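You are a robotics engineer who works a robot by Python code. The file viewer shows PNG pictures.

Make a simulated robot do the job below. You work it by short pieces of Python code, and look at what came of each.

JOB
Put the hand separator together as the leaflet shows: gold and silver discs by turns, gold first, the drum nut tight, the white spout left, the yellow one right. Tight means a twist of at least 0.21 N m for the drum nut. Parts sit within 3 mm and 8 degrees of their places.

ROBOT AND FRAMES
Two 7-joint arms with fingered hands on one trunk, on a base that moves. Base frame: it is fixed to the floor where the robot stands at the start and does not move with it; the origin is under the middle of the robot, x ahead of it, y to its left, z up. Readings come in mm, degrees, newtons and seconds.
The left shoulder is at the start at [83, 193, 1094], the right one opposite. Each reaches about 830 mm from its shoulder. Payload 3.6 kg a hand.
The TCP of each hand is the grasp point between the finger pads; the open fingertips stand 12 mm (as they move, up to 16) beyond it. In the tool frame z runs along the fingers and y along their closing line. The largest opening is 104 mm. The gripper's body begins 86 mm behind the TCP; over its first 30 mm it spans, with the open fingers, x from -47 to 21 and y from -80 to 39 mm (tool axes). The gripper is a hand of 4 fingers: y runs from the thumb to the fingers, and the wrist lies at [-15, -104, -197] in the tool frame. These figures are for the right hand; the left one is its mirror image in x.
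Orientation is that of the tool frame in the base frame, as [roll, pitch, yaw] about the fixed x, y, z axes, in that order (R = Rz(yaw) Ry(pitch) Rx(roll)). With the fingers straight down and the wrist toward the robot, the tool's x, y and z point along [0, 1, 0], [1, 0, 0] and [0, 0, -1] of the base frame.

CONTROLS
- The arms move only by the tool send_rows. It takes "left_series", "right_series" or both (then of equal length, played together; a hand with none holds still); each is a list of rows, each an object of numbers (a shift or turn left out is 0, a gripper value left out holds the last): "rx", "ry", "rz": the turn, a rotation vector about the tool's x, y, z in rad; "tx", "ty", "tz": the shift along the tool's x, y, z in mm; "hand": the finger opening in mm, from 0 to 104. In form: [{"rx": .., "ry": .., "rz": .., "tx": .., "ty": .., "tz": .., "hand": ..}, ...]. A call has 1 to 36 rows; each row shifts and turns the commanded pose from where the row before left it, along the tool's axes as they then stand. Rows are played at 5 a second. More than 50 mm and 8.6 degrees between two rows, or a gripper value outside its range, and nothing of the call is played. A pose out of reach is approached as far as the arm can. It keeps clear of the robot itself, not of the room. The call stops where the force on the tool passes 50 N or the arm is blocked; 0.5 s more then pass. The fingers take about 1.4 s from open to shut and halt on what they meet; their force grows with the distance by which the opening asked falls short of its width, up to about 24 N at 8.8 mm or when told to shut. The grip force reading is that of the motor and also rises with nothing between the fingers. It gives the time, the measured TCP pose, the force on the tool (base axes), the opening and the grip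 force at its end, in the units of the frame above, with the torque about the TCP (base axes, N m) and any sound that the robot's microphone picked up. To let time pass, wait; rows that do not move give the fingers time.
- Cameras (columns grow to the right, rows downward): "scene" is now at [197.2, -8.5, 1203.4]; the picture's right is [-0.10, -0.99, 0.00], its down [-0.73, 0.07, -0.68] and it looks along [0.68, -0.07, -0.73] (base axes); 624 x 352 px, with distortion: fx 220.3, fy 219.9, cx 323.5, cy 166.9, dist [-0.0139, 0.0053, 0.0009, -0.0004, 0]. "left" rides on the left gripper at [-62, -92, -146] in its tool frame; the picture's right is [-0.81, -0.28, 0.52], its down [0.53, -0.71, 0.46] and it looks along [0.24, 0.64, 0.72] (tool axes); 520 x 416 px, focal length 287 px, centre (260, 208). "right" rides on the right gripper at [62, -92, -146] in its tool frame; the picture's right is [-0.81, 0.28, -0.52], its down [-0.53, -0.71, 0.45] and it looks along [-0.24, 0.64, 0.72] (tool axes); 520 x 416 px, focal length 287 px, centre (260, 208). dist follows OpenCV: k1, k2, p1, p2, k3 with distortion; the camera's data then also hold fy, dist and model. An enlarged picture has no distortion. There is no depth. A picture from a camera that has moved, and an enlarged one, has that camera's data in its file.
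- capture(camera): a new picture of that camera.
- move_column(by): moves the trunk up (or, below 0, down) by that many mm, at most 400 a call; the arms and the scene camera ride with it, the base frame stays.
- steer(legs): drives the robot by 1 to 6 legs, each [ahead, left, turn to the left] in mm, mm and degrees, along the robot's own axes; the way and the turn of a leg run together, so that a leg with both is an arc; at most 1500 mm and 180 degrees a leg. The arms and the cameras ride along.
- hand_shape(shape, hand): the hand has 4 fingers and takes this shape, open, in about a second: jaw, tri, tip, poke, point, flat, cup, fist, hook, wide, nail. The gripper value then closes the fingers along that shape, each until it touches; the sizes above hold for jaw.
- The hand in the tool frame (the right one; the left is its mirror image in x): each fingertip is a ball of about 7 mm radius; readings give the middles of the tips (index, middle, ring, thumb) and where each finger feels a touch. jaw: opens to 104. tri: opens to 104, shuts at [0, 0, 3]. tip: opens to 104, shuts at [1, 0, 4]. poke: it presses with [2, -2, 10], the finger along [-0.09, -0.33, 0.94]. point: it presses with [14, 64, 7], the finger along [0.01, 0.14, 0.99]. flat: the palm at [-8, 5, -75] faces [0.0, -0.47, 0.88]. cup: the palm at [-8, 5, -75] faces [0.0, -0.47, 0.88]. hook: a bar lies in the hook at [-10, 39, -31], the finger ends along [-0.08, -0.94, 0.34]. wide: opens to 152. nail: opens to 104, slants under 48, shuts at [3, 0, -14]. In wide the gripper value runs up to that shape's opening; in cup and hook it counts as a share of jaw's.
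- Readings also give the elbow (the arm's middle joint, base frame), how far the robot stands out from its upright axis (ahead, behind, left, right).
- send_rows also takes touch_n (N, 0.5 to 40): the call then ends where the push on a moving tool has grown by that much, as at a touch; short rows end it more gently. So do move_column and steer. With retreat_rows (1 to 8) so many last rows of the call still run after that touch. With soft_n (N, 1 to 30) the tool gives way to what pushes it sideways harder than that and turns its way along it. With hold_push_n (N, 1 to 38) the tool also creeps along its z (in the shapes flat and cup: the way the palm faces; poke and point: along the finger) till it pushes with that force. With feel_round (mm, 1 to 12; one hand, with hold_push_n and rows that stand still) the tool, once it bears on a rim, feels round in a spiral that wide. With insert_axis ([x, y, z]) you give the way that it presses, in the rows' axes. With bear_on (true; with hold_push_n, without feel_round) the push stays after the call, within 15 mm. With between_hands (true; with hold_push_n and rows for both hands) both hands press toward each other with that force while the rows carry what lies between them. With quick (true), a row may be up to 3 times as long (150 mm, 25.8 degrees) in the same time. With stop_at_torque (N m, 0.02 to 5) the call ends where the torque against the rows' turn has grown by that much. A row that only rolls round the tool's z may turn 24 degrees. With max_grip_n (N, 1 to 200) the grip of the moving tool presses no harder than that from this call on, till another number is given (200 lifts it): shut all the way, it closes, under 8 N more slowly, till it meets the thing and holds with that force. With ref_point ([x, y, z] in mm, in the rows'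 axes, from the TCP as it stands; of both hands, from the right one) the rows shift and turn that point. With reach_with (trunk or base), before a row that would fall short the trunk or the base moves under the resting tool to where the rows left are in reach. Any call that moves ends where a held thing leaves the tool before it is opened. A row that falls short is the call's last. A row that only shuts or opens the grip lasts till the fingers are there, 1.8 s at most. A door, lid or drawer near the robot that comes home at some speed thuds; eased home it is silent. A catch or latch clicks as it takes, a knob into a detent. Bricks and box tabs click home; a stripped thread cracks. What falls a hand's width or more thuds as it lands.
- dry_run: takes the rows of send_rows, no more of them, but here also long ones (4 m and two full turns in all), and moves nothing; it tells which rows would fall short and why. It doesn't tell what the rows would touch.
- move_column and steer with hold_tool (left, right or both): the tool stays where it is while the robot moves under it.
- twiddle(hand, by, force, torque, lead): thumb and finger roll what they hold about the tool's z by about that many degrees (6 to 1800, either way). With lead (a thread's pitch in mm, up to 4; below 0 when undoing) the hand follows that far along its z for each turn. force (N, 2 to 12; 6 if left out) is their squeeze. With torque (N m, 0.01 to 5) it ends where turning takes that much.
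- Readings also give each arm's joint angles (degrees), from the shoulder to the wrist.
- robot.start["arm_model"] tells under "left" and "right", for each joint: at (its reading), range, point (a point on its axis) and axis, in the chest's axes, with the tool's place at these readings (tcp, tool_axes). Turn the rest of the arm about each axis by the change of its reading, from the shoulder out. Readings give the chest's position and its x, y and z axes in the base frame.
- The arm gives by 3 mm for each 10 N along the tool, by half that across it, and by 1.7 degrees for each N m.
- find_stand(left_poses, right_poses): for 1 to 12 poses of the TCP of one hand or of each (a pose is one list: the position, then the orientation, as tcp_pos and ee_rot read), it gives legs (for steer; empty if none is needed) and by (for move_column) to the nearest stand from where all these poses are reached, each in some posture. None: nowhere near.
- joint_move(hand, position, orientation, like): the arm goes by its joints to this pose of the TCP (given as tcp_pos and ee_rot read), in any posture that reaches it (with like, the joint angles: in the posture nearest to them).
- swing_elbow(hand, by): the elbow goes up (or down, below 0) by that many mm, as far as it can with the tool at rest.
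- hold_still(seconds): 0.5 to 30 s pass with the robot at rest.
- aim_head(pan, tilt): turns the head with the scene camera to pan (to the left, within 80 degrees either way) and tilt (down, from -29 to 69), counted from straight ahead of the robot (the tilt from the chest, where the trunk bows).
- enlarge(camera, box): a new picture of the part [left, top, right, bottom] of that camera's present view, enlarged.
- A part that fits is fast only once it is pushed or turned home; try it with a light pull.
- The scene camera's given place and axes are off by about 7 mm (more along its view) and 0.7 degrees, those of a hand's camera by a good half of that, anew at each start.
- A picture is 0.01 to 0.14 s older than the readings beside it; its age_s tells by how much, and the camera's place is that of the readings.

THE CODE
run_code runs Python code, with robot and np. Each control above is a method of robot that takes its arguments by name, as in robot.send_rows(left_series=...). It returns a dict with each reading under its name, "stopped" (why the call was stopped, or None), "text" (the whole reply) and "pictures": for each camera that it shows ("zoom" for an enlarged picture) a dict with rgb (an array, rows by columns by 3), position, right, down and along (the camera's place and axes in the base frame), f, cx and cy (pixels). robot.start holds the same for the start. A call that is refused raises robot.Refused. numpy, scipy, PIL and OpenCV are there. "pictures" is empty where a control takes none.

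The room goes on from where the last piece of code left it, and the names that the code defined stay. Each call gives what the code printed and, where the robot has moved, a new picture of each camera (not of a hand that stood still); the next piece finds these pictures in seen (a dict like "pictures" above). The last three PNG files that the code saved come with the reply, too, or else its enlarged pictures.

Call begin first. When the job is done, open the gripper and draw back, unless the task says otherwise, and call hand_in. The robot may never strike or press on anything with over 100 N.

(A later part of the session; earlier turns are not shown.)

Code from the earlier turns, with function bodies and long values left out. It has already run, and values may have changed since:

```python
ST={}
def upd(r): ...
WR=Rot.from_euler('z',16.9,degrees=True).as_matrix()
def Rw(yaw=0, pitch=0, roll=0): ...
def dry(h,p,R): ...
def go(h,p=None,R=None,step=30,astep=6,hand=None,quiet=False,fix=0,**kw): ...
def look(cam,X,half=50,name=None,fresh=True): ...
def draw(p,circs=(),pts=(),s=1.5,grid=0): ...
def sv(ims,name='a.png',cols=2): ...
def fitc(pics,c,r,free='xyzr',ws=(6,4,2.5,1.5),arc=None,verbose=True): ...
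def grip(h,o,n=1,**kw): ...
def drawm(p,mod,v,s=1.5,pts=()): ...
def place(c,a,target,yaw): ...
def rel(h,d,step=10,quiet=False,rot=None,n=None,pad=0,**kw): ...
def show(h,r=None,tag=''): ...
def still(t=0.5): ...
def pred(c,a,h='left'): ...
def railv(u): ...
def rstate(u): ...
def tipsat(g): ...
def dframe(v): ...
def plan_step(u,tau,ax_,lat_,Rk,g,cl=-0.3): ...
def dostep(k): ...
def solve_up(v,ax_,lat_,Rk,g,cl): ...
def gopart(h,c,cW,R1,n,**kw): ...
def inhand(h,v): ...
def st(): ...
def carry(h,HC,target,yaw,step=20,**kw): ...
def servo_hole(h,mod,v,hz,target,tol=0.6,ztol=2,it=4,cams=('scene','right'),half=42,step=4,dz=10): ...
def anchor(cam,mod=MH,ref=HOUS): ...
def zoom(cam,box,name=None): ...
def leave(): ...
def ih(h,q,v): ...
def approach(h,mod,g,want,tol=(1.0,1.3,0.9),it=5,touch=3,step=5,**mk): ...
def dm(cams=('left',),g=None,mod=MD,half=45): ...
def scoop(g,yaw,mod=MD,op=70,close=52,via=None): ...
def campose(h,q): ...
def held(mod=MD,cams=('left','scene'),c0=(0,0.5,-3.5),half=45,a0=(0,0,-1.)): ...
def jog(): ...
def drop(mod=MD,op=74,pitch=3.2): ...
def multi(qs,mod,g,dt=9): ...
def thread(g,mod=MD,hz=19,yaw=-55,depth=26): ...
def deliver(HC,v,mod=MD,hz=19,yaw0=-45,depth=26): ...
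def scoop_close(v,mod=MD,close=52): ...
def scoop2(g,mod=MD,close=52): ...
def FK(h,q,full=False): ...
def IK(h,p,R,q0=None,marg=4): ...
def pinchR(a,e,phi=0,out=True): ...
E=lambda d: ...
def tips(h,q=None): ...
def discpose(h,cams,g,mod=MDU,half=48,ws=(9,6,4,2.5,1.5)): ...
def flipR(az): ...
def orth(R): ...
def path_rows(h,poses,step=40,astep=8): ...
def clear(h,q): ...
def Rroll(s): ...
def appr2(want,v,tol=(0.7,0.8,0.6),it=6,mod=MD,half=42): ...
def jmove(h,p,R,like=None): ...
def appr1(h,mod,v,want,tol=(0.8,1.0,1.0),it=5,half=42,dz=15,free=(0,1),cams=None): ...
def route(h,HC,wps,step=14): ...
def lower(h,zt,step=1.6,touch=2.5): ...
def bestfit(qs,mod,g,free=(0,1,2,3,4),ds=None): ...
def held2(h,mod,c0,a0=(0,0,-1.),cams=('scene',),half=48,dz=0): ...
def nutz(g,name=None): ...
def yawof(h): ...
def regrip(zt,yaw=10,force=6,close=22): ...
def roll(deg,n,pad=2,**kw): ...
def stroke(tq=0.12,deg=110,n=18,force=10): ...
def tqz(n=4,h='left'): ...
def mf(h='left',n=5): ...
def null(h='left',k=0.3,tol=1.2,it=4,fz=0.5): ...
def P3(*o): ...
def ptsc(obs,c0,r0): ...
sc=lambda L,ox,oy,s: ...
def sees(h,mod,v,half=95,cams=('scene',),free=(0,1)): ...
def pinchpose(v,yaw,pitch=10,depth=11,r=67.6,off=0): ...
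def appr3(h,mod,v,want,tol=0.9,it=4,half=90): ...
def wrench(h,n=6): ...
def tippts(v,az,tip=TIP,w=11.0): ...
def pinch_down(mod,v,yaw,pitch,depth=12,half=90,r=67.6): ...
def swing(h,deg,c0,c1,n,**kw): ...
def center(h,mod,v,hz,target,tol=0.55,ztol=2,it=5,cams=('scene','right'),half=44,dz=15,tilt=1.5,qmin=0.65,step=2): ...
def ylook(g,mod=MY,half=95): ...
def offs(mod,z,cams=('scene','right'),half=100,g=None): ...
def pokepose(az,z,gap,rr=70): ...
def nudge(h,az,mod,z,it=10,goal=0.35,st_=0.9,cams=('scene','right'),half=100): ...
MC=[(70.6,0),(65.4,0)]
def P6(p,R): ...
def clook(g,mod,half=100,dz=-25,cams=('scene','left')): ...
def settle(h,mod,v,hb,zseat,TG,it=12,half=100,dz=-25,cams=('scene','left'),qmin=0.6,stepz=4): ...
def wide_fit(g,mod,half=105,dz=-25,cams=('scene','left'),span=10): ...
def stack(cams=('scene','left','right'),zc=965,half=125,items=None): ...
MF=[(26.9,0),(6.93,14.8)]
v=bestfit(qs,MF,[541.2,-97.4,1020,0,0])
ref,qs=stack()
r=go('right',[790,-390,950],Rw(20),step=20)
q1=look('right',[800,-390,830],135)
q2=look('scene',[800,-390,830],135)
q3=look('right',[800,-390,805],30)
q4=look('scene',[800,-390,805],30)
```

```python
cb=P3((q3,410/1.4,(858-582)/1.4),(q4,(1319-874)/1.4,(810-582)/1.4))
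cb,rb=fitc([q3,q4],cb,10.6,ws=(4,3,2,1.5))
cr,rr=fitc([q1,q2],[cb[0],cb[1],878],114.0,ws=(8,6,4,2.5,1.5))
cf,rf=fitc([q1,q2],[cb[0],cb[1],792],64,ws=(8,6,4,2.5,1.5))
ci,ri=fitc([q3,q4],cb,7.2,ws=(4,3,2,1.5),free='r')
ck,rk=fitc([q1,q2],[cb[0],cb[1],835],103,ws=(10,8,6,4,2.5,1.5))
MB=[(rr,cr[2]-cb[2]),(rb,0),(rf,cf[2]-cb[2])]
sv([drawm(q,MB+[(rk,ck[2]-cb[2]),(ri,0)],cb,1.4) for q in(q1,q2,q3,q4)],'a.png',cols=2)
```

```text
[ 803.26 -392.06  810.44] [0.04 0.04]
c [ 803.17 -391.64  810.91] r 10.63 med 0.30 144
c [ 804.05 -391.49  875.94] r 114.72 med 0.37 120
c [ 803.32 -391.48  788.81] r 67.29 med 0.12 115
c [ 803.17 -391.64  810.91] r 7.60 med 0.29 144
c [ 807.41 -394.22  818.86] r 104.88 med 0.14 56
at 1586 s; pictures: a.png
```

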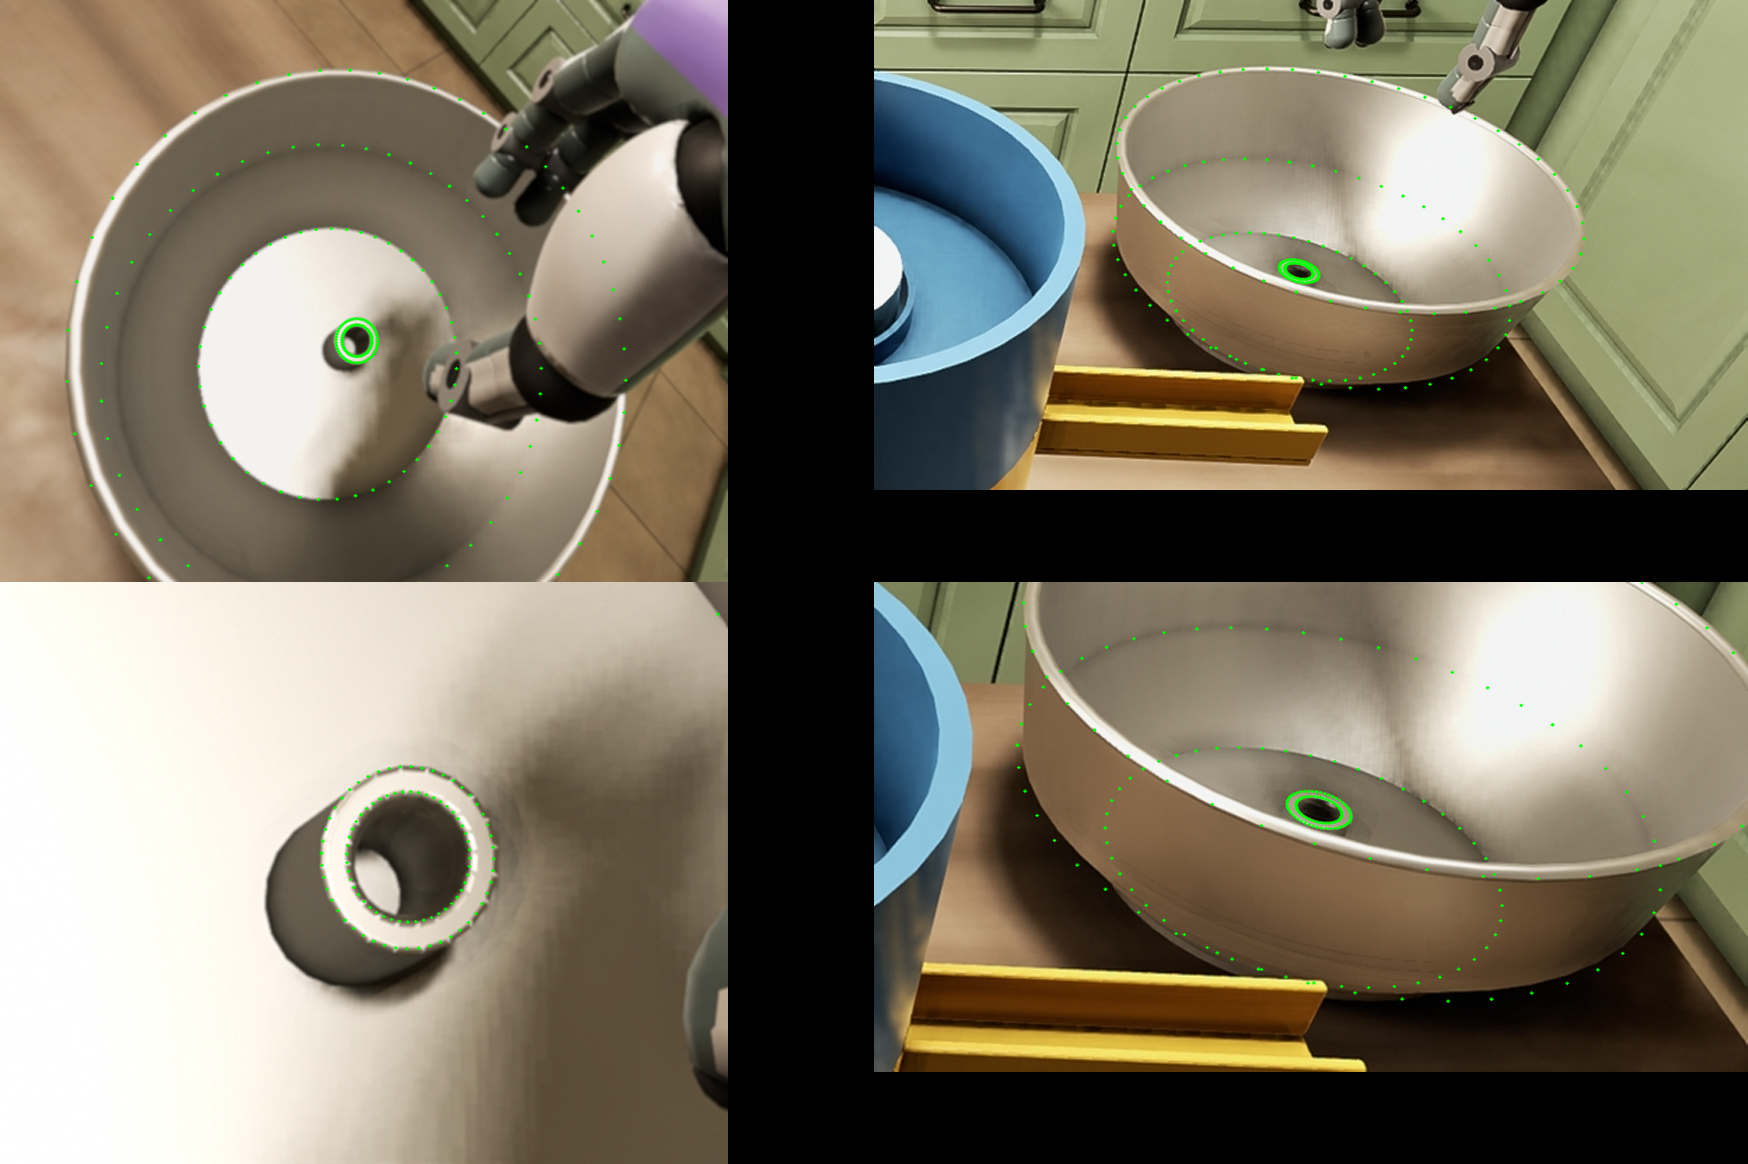

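```python
MBo=[(10.63,0),(7.6,0)]
grip('right',44)
r=go('right',[cb[0]-1,cb[1],870],Rw(20),step=14,touch_n=4)
r=go('right',[cb[0]-1,cb[1],835],Rw(20),step=6,touch_n=3); still()
v=np.r_[cb,0,0]
qs=[look('right',v[:3],36),look('scene',v[:3],36)]
v=bestfit(qs,MBo,v,free=(0,1,2),ds=[(0,0,0,0,0),(2,0,0,0,0),(-2,0,0,0,0),(0,2,0,0,0),(0,-2,0,0,0)])
print(ih('right',qs[0],v)); print(ST['right_fingertips'],ST['right_elbow'],ST['right_joint angles'])
sv([drawm(q,MBo,v,1.4) for q in qs],'a.png',cols=2)
```

```text
r p[ 798.9 -391.2  867.9] ypr[19.9 -0.   0.1] F[0.3 0.9 0.6] T[0.   0.   0.03] gap 44.4 gf 0.1  
r p[ 803.3 -389.5  834.2] ypr[19.9 -0.   0.2] F[ 0.4 -0.2  0.2] T[ 0.   -0.03 -0.03] gap 44.4 gf 0.1  
best [ 803.76 -391.97  810.46    0.      0.  ] q 0.80
(array([-1.12, -2.23, 24.78]), array([ 0.,  0., -1.]))
[[8.2, 29.1, 3.3], [-8.2, 29.5, 4.1], [-24.8, -6.9, -56.1], [-0.2, -30.0, 2.7]] [710.8, -548.4, 1041.4] [110.6, 41.9, -75.0, 53.4, 86.1, -53.1, -12.1]
at 1593 s; pictures: scene, right, a.png
```

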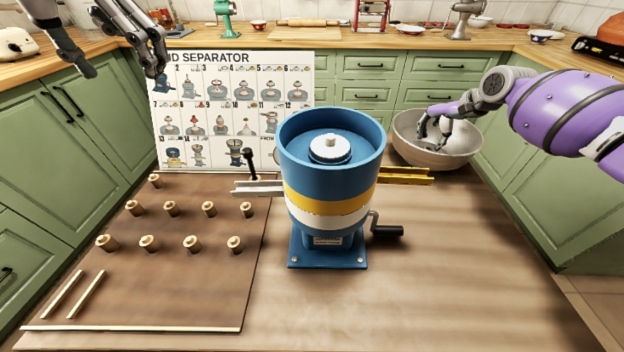

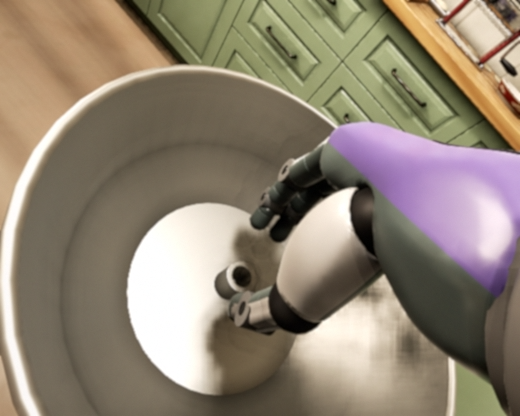

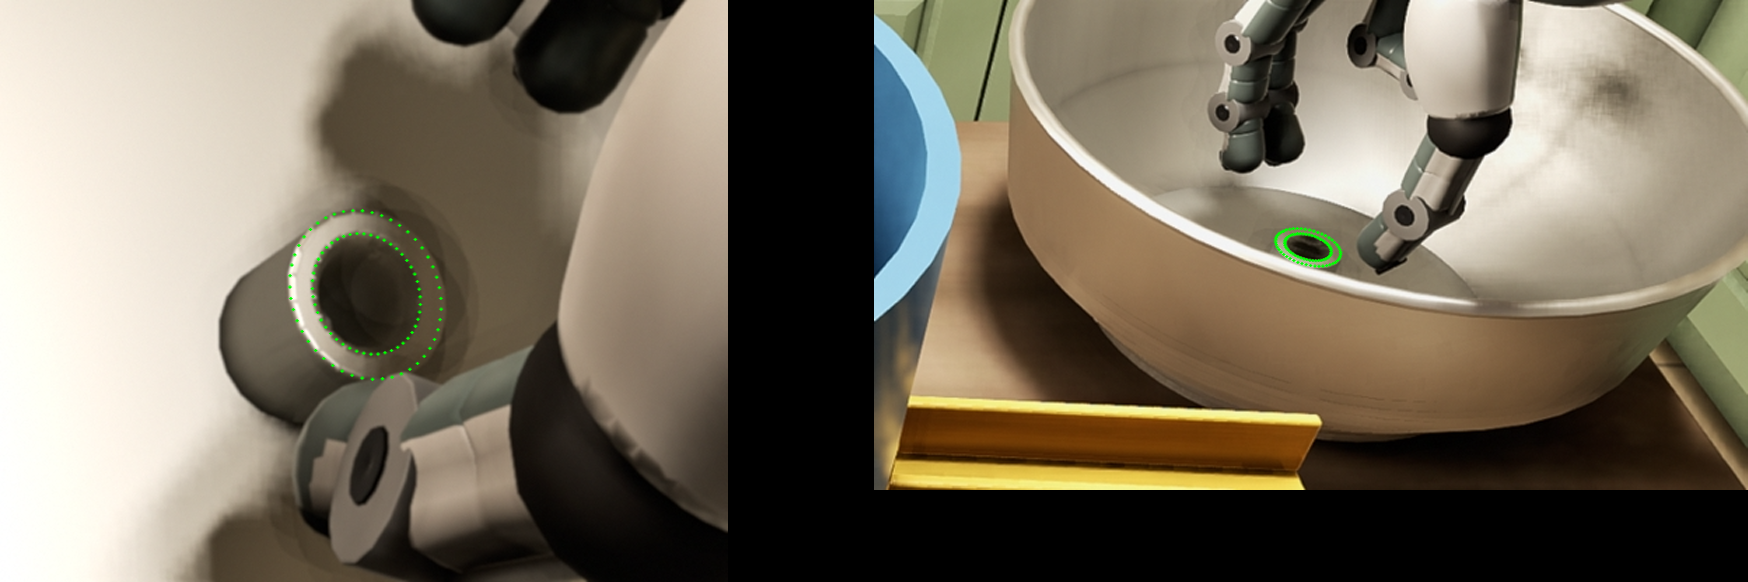

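```python
MBf=[(10.63,0),(7.6,0)]
v,qs=appr1('right',MBf,v,(0,0.5,-6),tol=(0.8,1.2,1.0),it=5,half=36,dz=0)
show('right',still())
q=look('scene',v[:3],36)
sv([drawm(q_,MBo,v,1.4) for q_ in qs+[q]],'a.png',cols=2)
```

```text
fit [ 803.81 -391.92  810.46    0.      0.  ] inl 0.82 137
  in hand [-1.09 -2.16 24.78]
fit [ 802.65 -390.93  810.46    0.      0.  ] inl 0.79 109
  in hand [-0.5   0.13 -4.84]
fit [ 803.6  -391.94  810.46    0.      0.  ] inl 0.84 104
  in hand [ 0.53  0.39 -5.79]
r p[ 802.7 -391.4  804.8] ypr[19.9 -0.   0.1] Fm[-0.2 -0.3 -0.2] T[-0.01 -0.01  0.01] gap 44.4 gf 0.1
at 1597 s; pictures: scene, right, a.png
```

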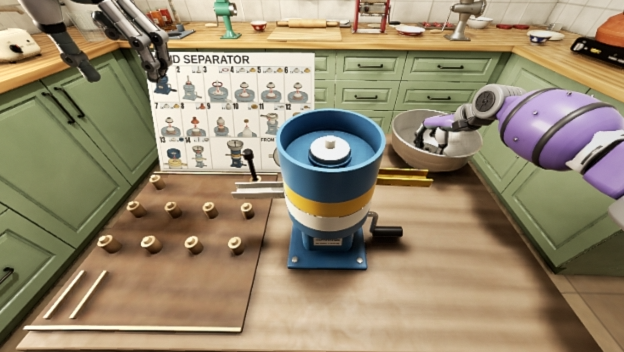

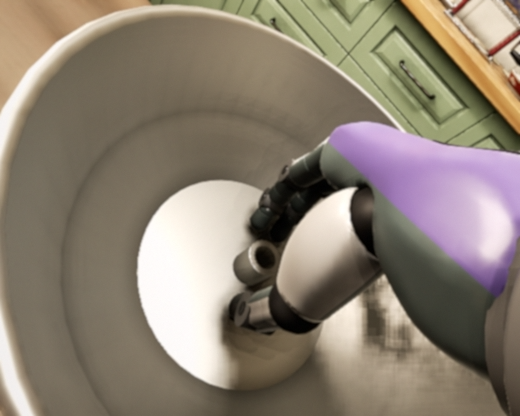

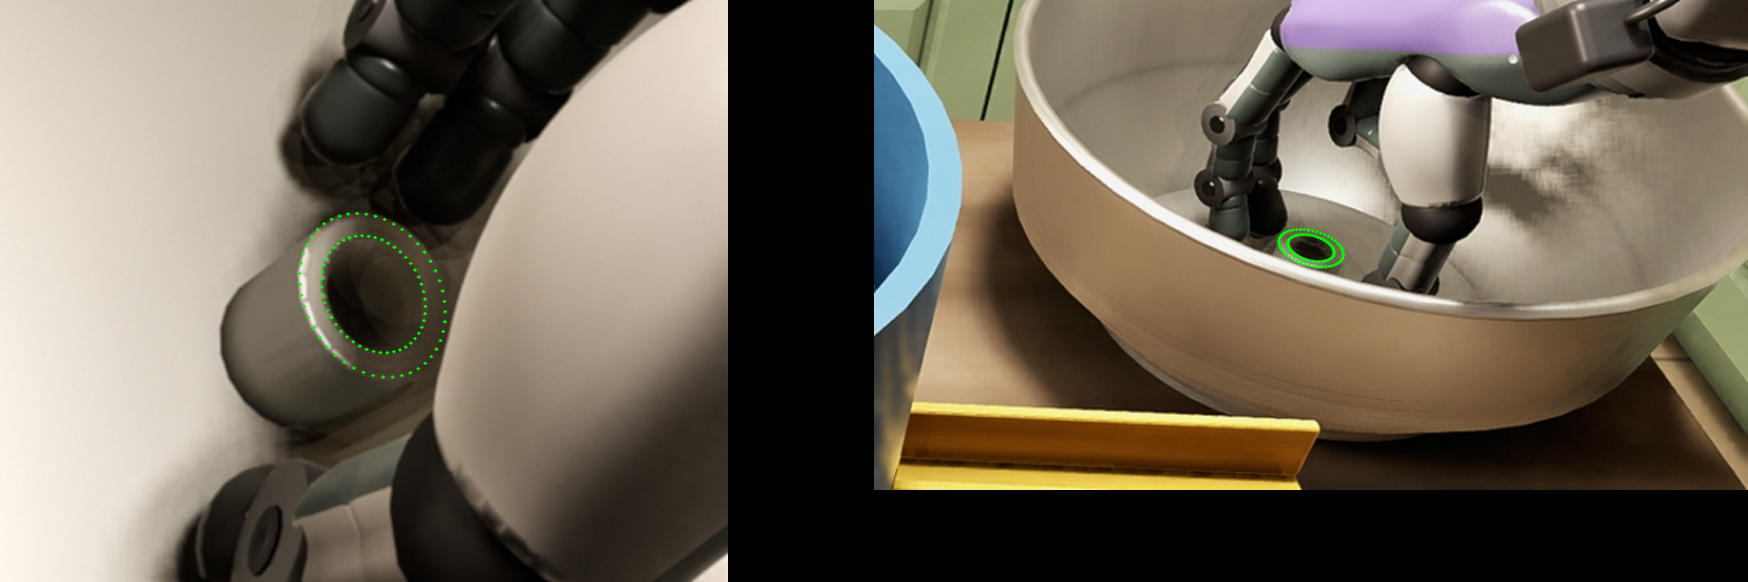

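```python
F0=WR.T@np.array(still(1.0)['right_mean force'])
grip('right',30,2)
r=grip('right',0,4,max_grip_n=5); show('right',r); print(r['right_fingertips'],r['right_touch'])
r=grip('right',0,4,max_grip_n=12); show('right',r); print(r['right_fingertips'],r['right_touch'])
def bowlfit(g,cams=('right','scene'),half=135,mod=None):
    qs=[look(c_,g[:3]+[0,0,20],half) for c_ in cams]
    v=bestfit(qs,mod or MB,g,ds=[(0,0,0,0,0),(0,0,0,2,0),(0,0,0,-2,0),(0,0,0,0,2),(0,0,0,0,-2),(0,0,2,0,0),(0,0,-2,0,0)]); return v,qs
v0,qs=bowlfit(v)
if all(r['right_touch'][i] is not None for i in(0,1,3)):
    r=rel('right',[0,0,8],step=1.0,pad=2); r=still(1.0); show('right',r); print(F0,r['right_fingertips'],r['right_touch'])
    v1,qs=bowlfit(v0+[0,0,7,0,0]); print(ih('right',qs[0],v1))
    sv([drawm(q_,MB,v1,1.4) for q_ in qs],'a.png',cols=2)
```

```text
r p[ 802.5 -391.5  805.1] ypr[19.9 -0.   0.1] Fm[-0.3  0.   0.4] T[0.03 0.01 0.  ] gap 11.0 gf 3.8 xx-x 
[[9.3, 11.1, 4.7], [-8.9, 11.5, 4.1], [-25.2, -6.3, -60.8], [-0.4, -17.5, 3.6]] [[5.6, 8.3, 5.6], [-4.2, 7.1, 4.0], None, [0.0, -12.1, 2.9]]
r p[ 802.5 -391.6  805. ] ypr[19.9 -0.   0.1] Fm[-0.6 -0.1  0.5] T[ 0.01 -0.   -0.01] gap 10.5 gf 8.7 xx-x 
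[[9.9, 10.4, 5.1], [-8.9, 11.0, 3.0], [-24.6, -3.7, -64.8], [-0.1, -16.5, 3.3]] [[5.7, 7.6, 4.8], [-5.0, 6.8, 3.4], None, [0.4, -11.7, 2.3]]
best [ 802.43 -392.28  810.93   -0.05   -0.06] q 0.80
r p[ 801.2 -391.4  811.4] ypr[19.9 -0.   0.1] Fm[-0.1  0.3 -2.1] T[0.   0.01 0.02] gap 9.6 gf 12.1 xx-x 
r p[ 801.3 -391.2  811.3] ypr[19.9 -0.   0.1] Fm[ 0.1  0.2 -2.5] T[ 0.01 -0.01  0.02] gap 9.6 gf 12.6 xx-x 
[-0.1   0.06  0.02] [[10.0, 10.5, 5.0], [-9.0, 11.4, 3.7], [-25.6, -4.1, -65.8], [-0.3, -15.7, 3.1]] [[5.6, 8.1, 5.0], [-5.9, 6.6, 3.7], None, [0.0, -10.9, 3.8]]
best [ 801.54 -390.99  818.13   -2.73    1.58] q 0.67
(array([ 1.07,  0.59, -5.99]), array([ 0.04,  0.04, -1.  ]))
at 1605 s; pictures: scene, right, a.png
```

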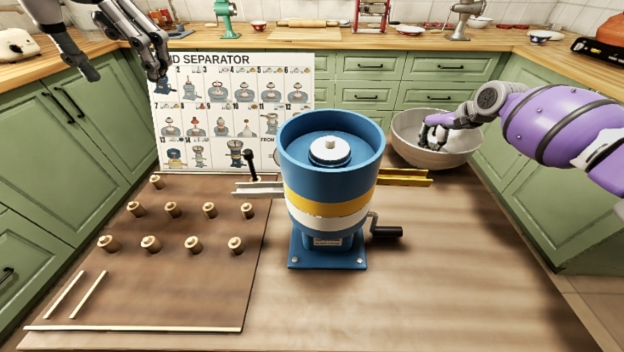

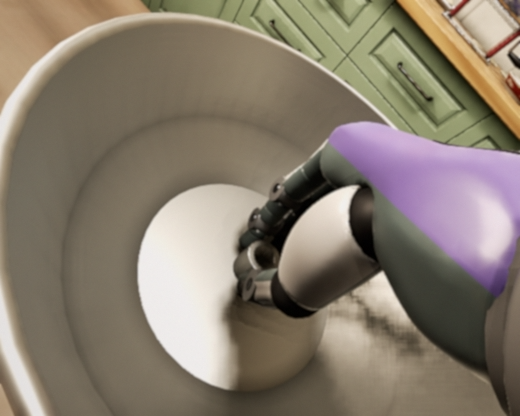

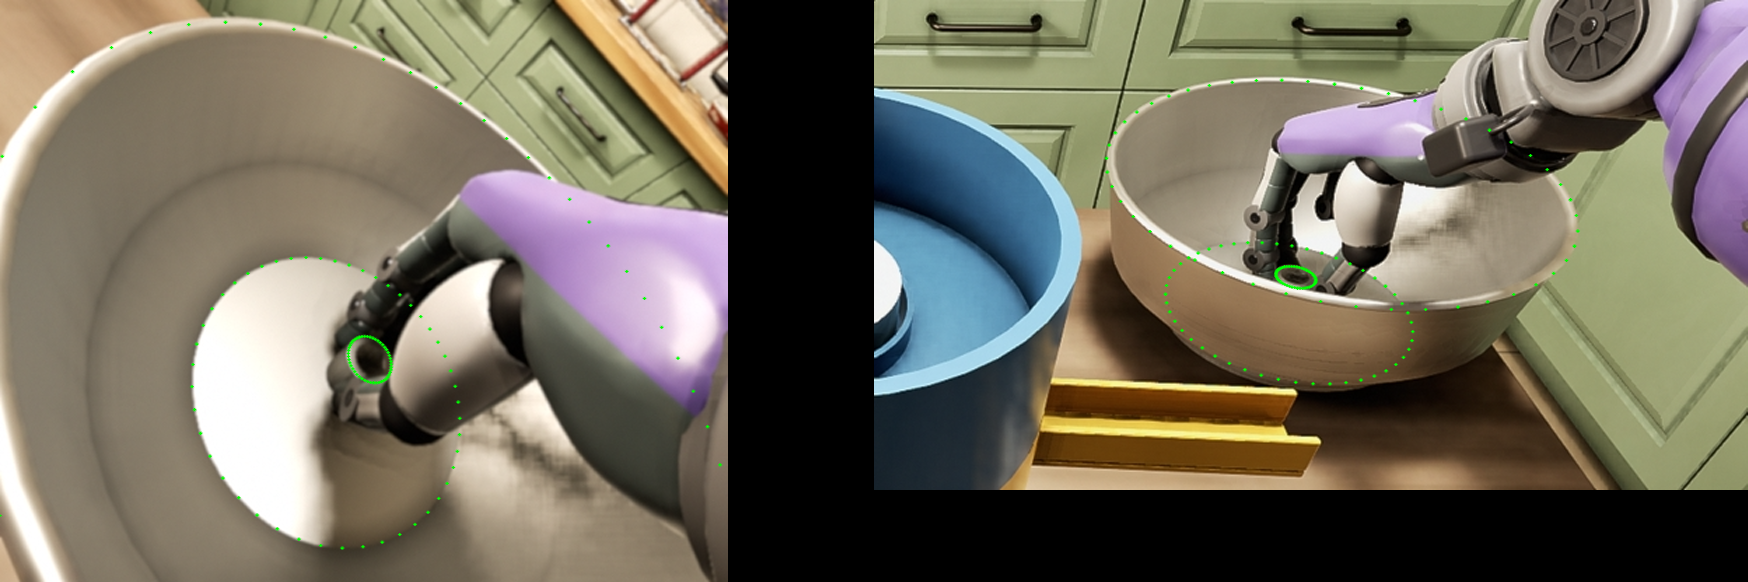

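```python
def bstate(g,tag=''):
    v,qs=bowlfit(g); c,a=ih('right',qs[0],v); print(tag,'in hand',c.round(1),np.degrees(a[:2]).round(1),ST['right_fingertips'],ST['right_finger_gap'],ST['right_gripper_force'],ST['clock']); return v,qs,(c,a)
r=rel('right',[0,0,7],step=1.0,pad=2); still(1)
v1,qs,HB=bstate(v1+[0,0,7,0,0])
still(5); v1,qs,HB=bstate(v1)
still(5); v1,qs,HB=bstate(v1)
sv([drawm(q_,MB,v1,1.4) for q_ in qs],'a.png',cols=2)
```

```text
r p[ 802.1 -392.3  820.1] ypr[19.9 -0.   0.1] Fm[ 0.1  0.  -2.5] T[ 0.02 -0.03  0.04] gap 10.1 gf 11.9 xx-x 
best [ 803.25 -390.94  826.47   -1.42    2.77] q 0.65
 in hand [ 0.3  0.1 -7.5] [0.5 3.1] [[8.6, 9.4, 5.3], [-9.0, 11.4, 3.7], [-25.6, -4.1, -65.8], [-0.3, -15.7, 3.1]] 10.1 12.0 1607.8
best [ 803.26 -390.87  826.38   -1.44    2.75] q 0.65
 in hand [ 0.3  0.1 -7.4] [0.5 3.1] [[8.6, 9.4, 5.3], [-9.0, 11.4, 3.7], [-25.6, -4.1, -65.8], [-0.3, -15.7, 3.1]] 10.1 11.5 1612.8
best [ 803.16 -391.05  826.56   -1.32    2.83] q 0.68
 in hand [ 0.2 -0.  -7.6] [0.4 3.1] [[8.6, 9.4, 5.3], [-9.0, 11.4, 3.7], [-25.6, -4.1, -65.8], [-0.3, -15.7, 3.1]] 10.1 12.0 1617.8
at 1618 s; pictures: scene, right, a.png
```

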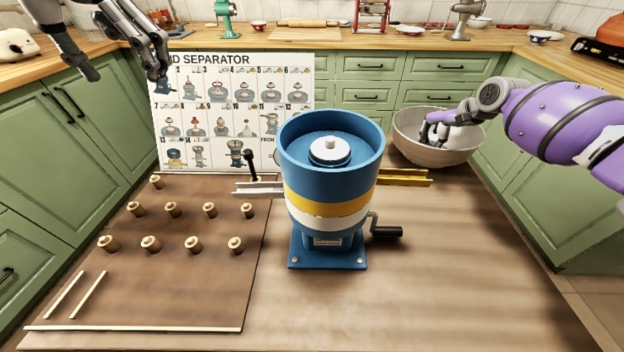

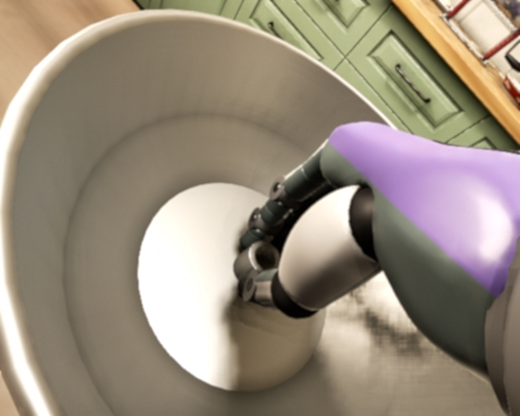

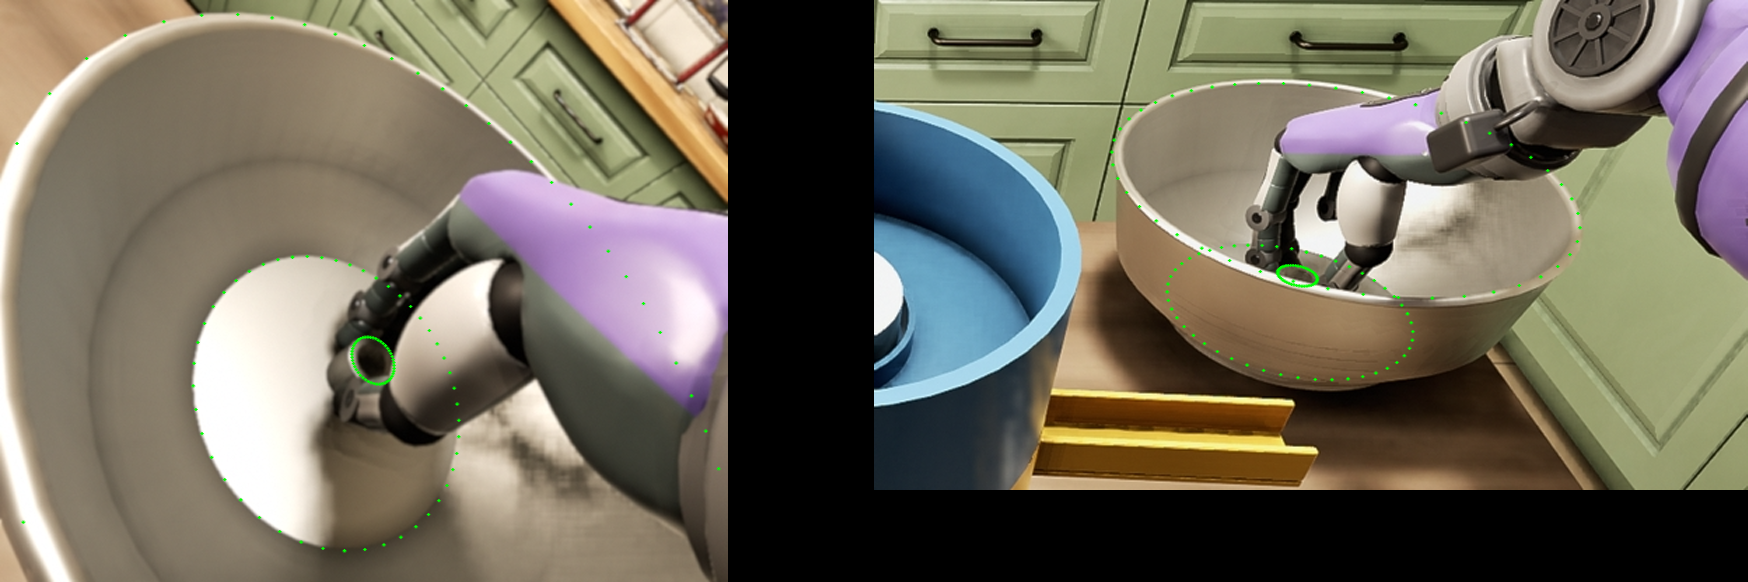

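```python
r=carry('right',HB,[765,-378,832],20,step=5,touch_n=None) if False else carry('right',HB,[765,-378,832],20,step=5)
still(0.6); v1,qs,HB=bstate(pred(*HB,h='right'))
r=carry('right',HB,[725,-365,836],24,step=8)
still(0.6); v1,qs,HB=bstate(pred(*HB,h='right'))
print(ST['right_touch'])
sv([drawm(q_,MB,v1,1.4) for q_ in qs],'a.png',cols=2)
```

```text
r p[ 765.7 -378.5  822.7] ypr[20.2  3.2  0.4] F[ 0.   0.4 -2.1] T[ 0.01 -0.   -0.01] gap 9.4 gf 12.1 xx-x 
best [ 767.18 -377.9   829.8     1.41    0.76] q 0.77
 in hand [ 0.5  0.8 -6.3] [-1.3  3.4] [[9.3, 10.4, 5.5], [-9.0, 11.4, 3.7], [-25.6, -4.1, -65.8], [-0.3, -15.7, 3.1]] 9.4 12.5 1620.4
r p[ 723.6 -365.6  830.3] ypr[23.9  3.5 -1.3] F[ 0.   0.7 -3.1] T[-0.01  0.    0.  ] gap 10.2 gf 12.2 xx-x 
best [ 724.12 -365.01  836.11   -1.19   -1.19] q 0.72
 in hand [ 0.8  1.  -6.8] [0.3 2.9] [[8.8, 10.7, 4.0], [-9.0, 11.4, 3.7], [-25.6, -4.1, -65.8], [-0.3, -15.7, 3.1]] 10.2 12.1 1622.6
[[6.0, 7.9, 4.6], [-4.6, 7.7, 4.4], None, [0.3, -11.1, 3.0]]
at 1623 s; pictures: scene, right, a.png
```

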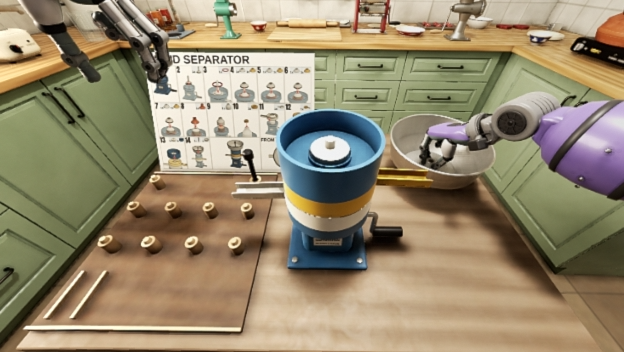

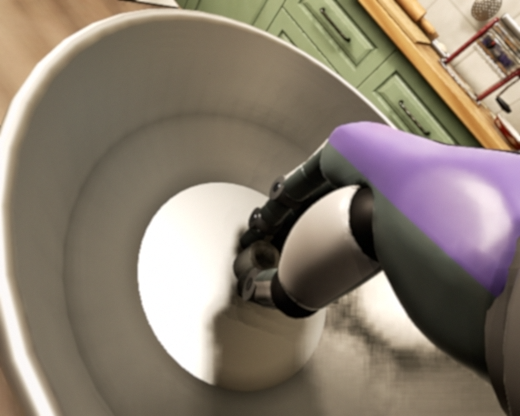

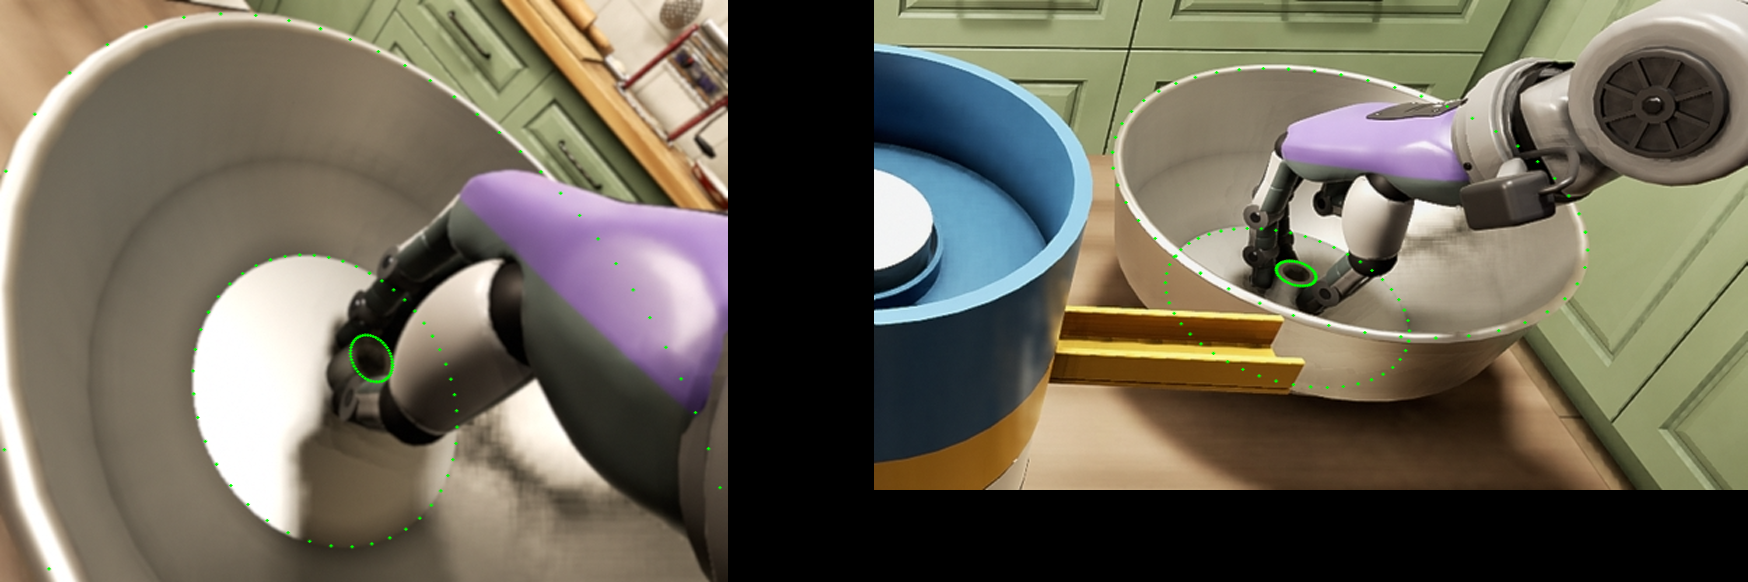

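```python
HB=(np.array([0.6,0.8,-6.6]),np.array([np.radians(-0.3),np.radians(3.1),-1.0])); HB=(HB[0],HB[1]/np.linalg.norm(HB[1]))
for tg,yaw in [([715,-360,960],26),([700,-350,1095],30),([541,-97.5,1095],50),([541,-97.5,1060],50)]:
    p,R=place(*HB,tg,yaw); print(tg,dry('right',p,R).split('\n')[0])
ok=route('right',HB,[([718,-362,900],25)],step=8)
v1,qs,H_=bstate(pred(*HB,h='right'))
if ok and abs(H_[0][2]+6.6)<2.5 and np.degrees(np.linalg.norm(H_[1][:2]-HB[1][:2]))<4:
    ok=route('right',HB,[([700,-350,1095],30)],step=9)
    v1,qs,H_=bstate(pred(*HB,h='right'))
show('right',still()); print(ST['right_elbow'],ST['right_joint angles'])
sv([drawm(q_,MB,v1,1.4) for q_ in qs],'a.png',cols=2)
```

```text
[715, -360, 960] every row is in reach
[700, -350, 1095] every row is in reach
[541, -97.5, 1095] every row is in reach
[541, -97.5, 1060] every row is in reach
best [ 717.63 -361.24  900.03   -0.55   -1.13] q 0.77
 in hand [ 0.8  0.6 -6.2] [0.3 2.6] [[8.8, 10.7, 4.0], [-9.0, 11.4, 3.7], [-25.6, -4.1, -65.8], [-0.3, -15.7, 3.1]] 10.2 11.7 1625.3
best [ 702.48 -350.52 1095.62   -1.23    0.07] q 0.78
 in hand [ 1.1  0.8 -6.4] [0.7 3.7] [[8.9, 11.1, 5.3], [-9.0, 11.4, 3.7], [-25.6, -4.1, -65.8], [0.9, -15.9, 3.2]] 9.7 12.4 1630.7
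r p[ 703.1 -351.1 1089.3] ypr[29.9  3.  -0.3] Fm[-0.  -0.3 -2.3] T[-0.03 -0.    0.02] gap 9.7 gf 11.9 xx-x 
[683.3, -609.8, 1135.5] [131.4, 53.9, -66.9, 81.1, 91.3, -80.2, -1.5]
at 1631 s; pictures: scene, right, a.png
```

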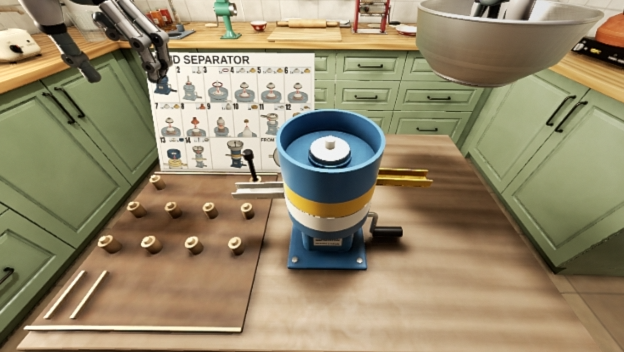

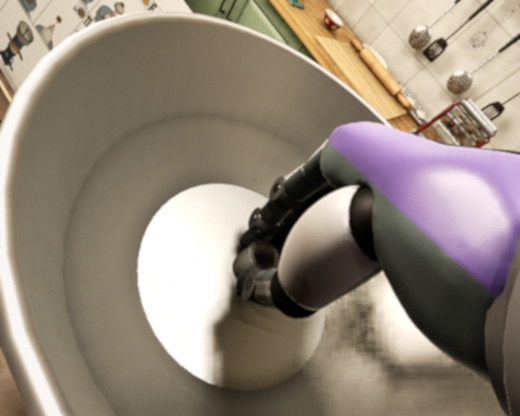

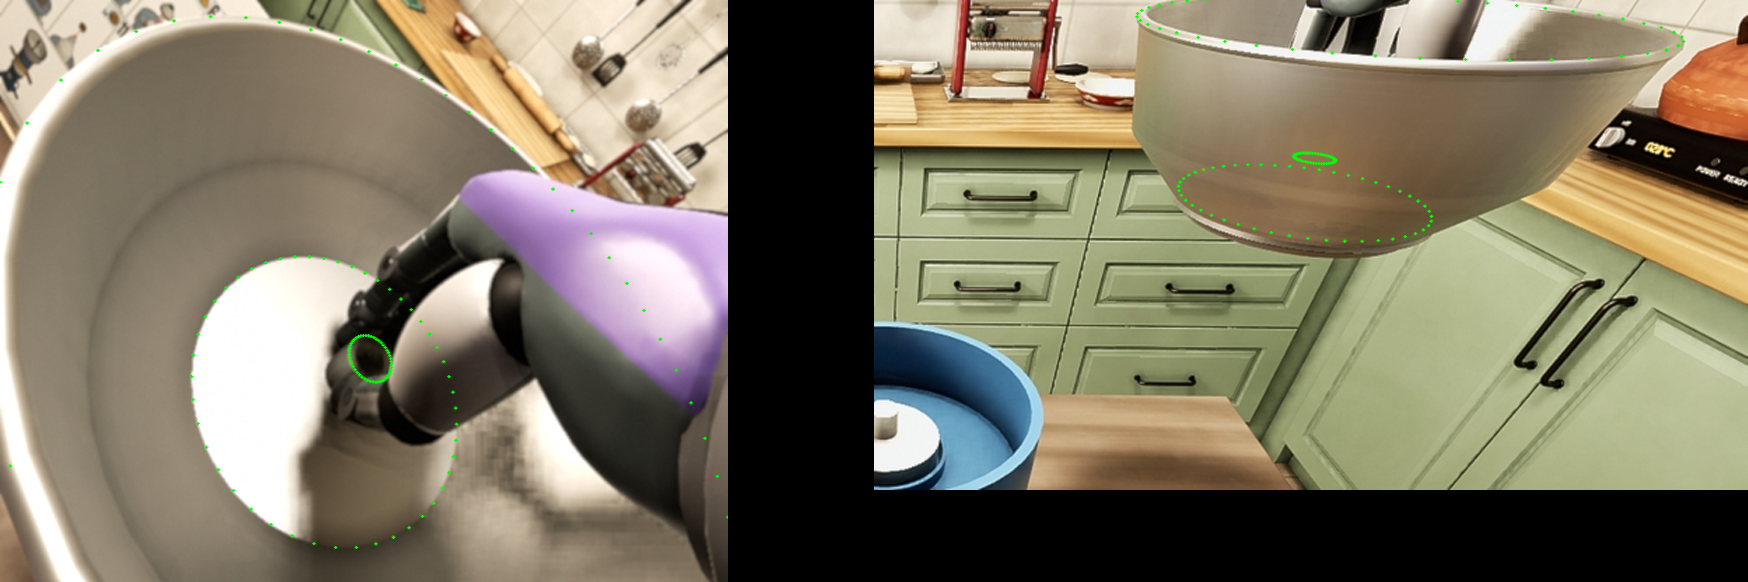

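```python
HB=(np.array([0.9,0.8,-6.4]),np.array([np.radians(0.3),np.radians(3.3),-1.0])); HB=(HB[0],HB[1]/np.linalg.norm(HB[1]))
ok=route('right',HB,[([541,-97.5,1093],46)],step=9); show('right',still()); print(ok,ST['right_elbow'],ST['right_joint angles'])
v1,qs=bowlfit(pred(*HB,h='right'),cams=('right','scene','left')); print(ih('right',qs[0],v1))
qf=[look(c_,[541,-97.5,1055],85) for c_ in('scene','left')]
sv([drawm(q_,MB,v1,1.2) for q_ in qs]+[draw(q_,(),(),1.2) for q_ in qf],'a.png',cols=2)
```

```text
r p[ 540.1 -100.3 1086.5] ypr[46.   3.1  0.3] Fm[-0.4  0.3 -2.2] T[-0.01 -0.01  0.03] gap 9.6 gf 11.9 xx-x 
True [708.1, -540.3, 1162.1] [138.1, 39.6, -68.4, 117.5, 91.8, -78.7, 36.9]
best [ 540.16  -97.88 1093.35   -0.25   -0.38] q 0.73
(array([ 0.6 ,  0.62, -6.63]), array([ 0.01,  0.05, -1.  ]))
at 1639 s; pictures: scene, right, a.png
```

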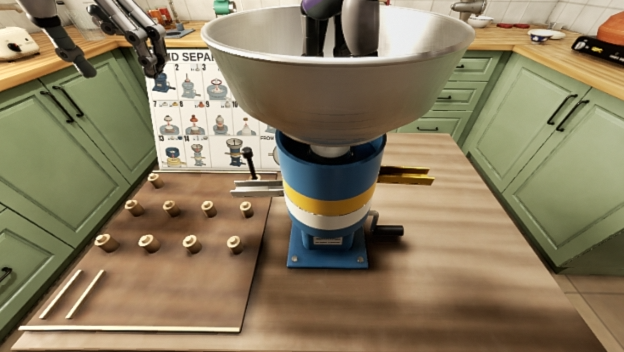

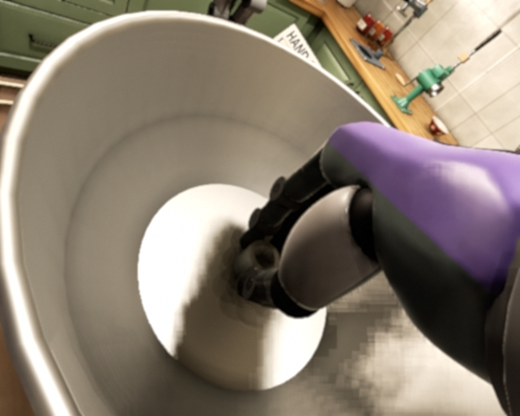

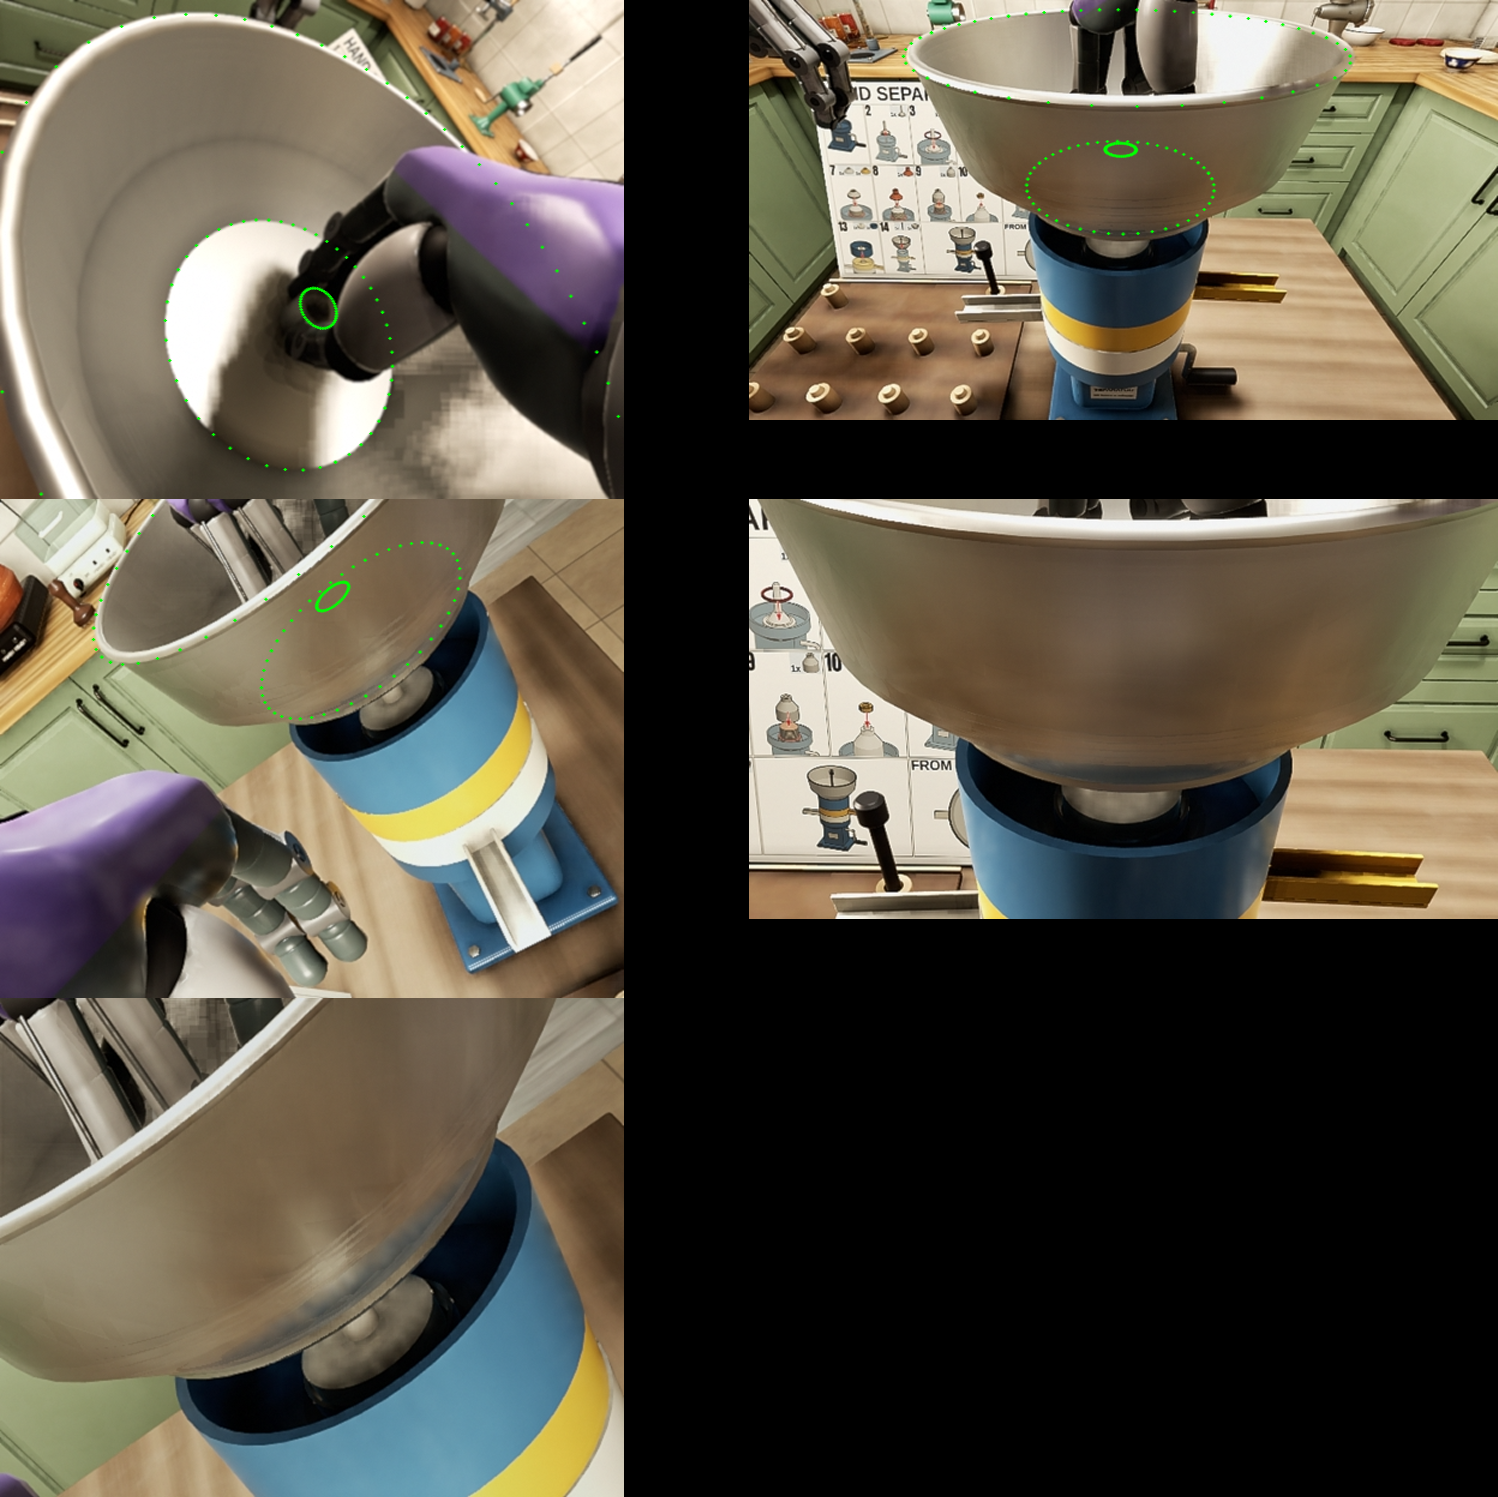

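```python
for tp,yw,pt in[([600,150,1010],-80,35),([590,150,1020],-75,40)]:
    print(dry('left',tp,Rw(yw,pt)).split('\n')[0])
r=go('left',[600,150,1010],Rw(-80,35),step=15,astep=4); still(); print(ST['left_elbow'],ST['left_joint angles'])
qf=[look('left',[541,-97.5,1055],85),look('left',[541,-40,1052],30),look('scene',[480,-97.5,1050],70)]
sv([draw(q_,(),(),1.6) for q_ in qf],'a.png',cols=2)
```

```text
every row is in reach
every row is in reach
l p[ 600.9  149.6 1010.1] ypr[-80.1  35.2   0.2] F[ 0.1  0.2 -0.3] T[-0.05  0.01  0.  ] gap 62.5 gf 0.0  
[343.0, 236.6, 1109.7] [134.3, 72.6, -100.6, 88.3, 163.6, -65.9, -81.6]
at 1642 s; pictures: scene, left, a.png
```

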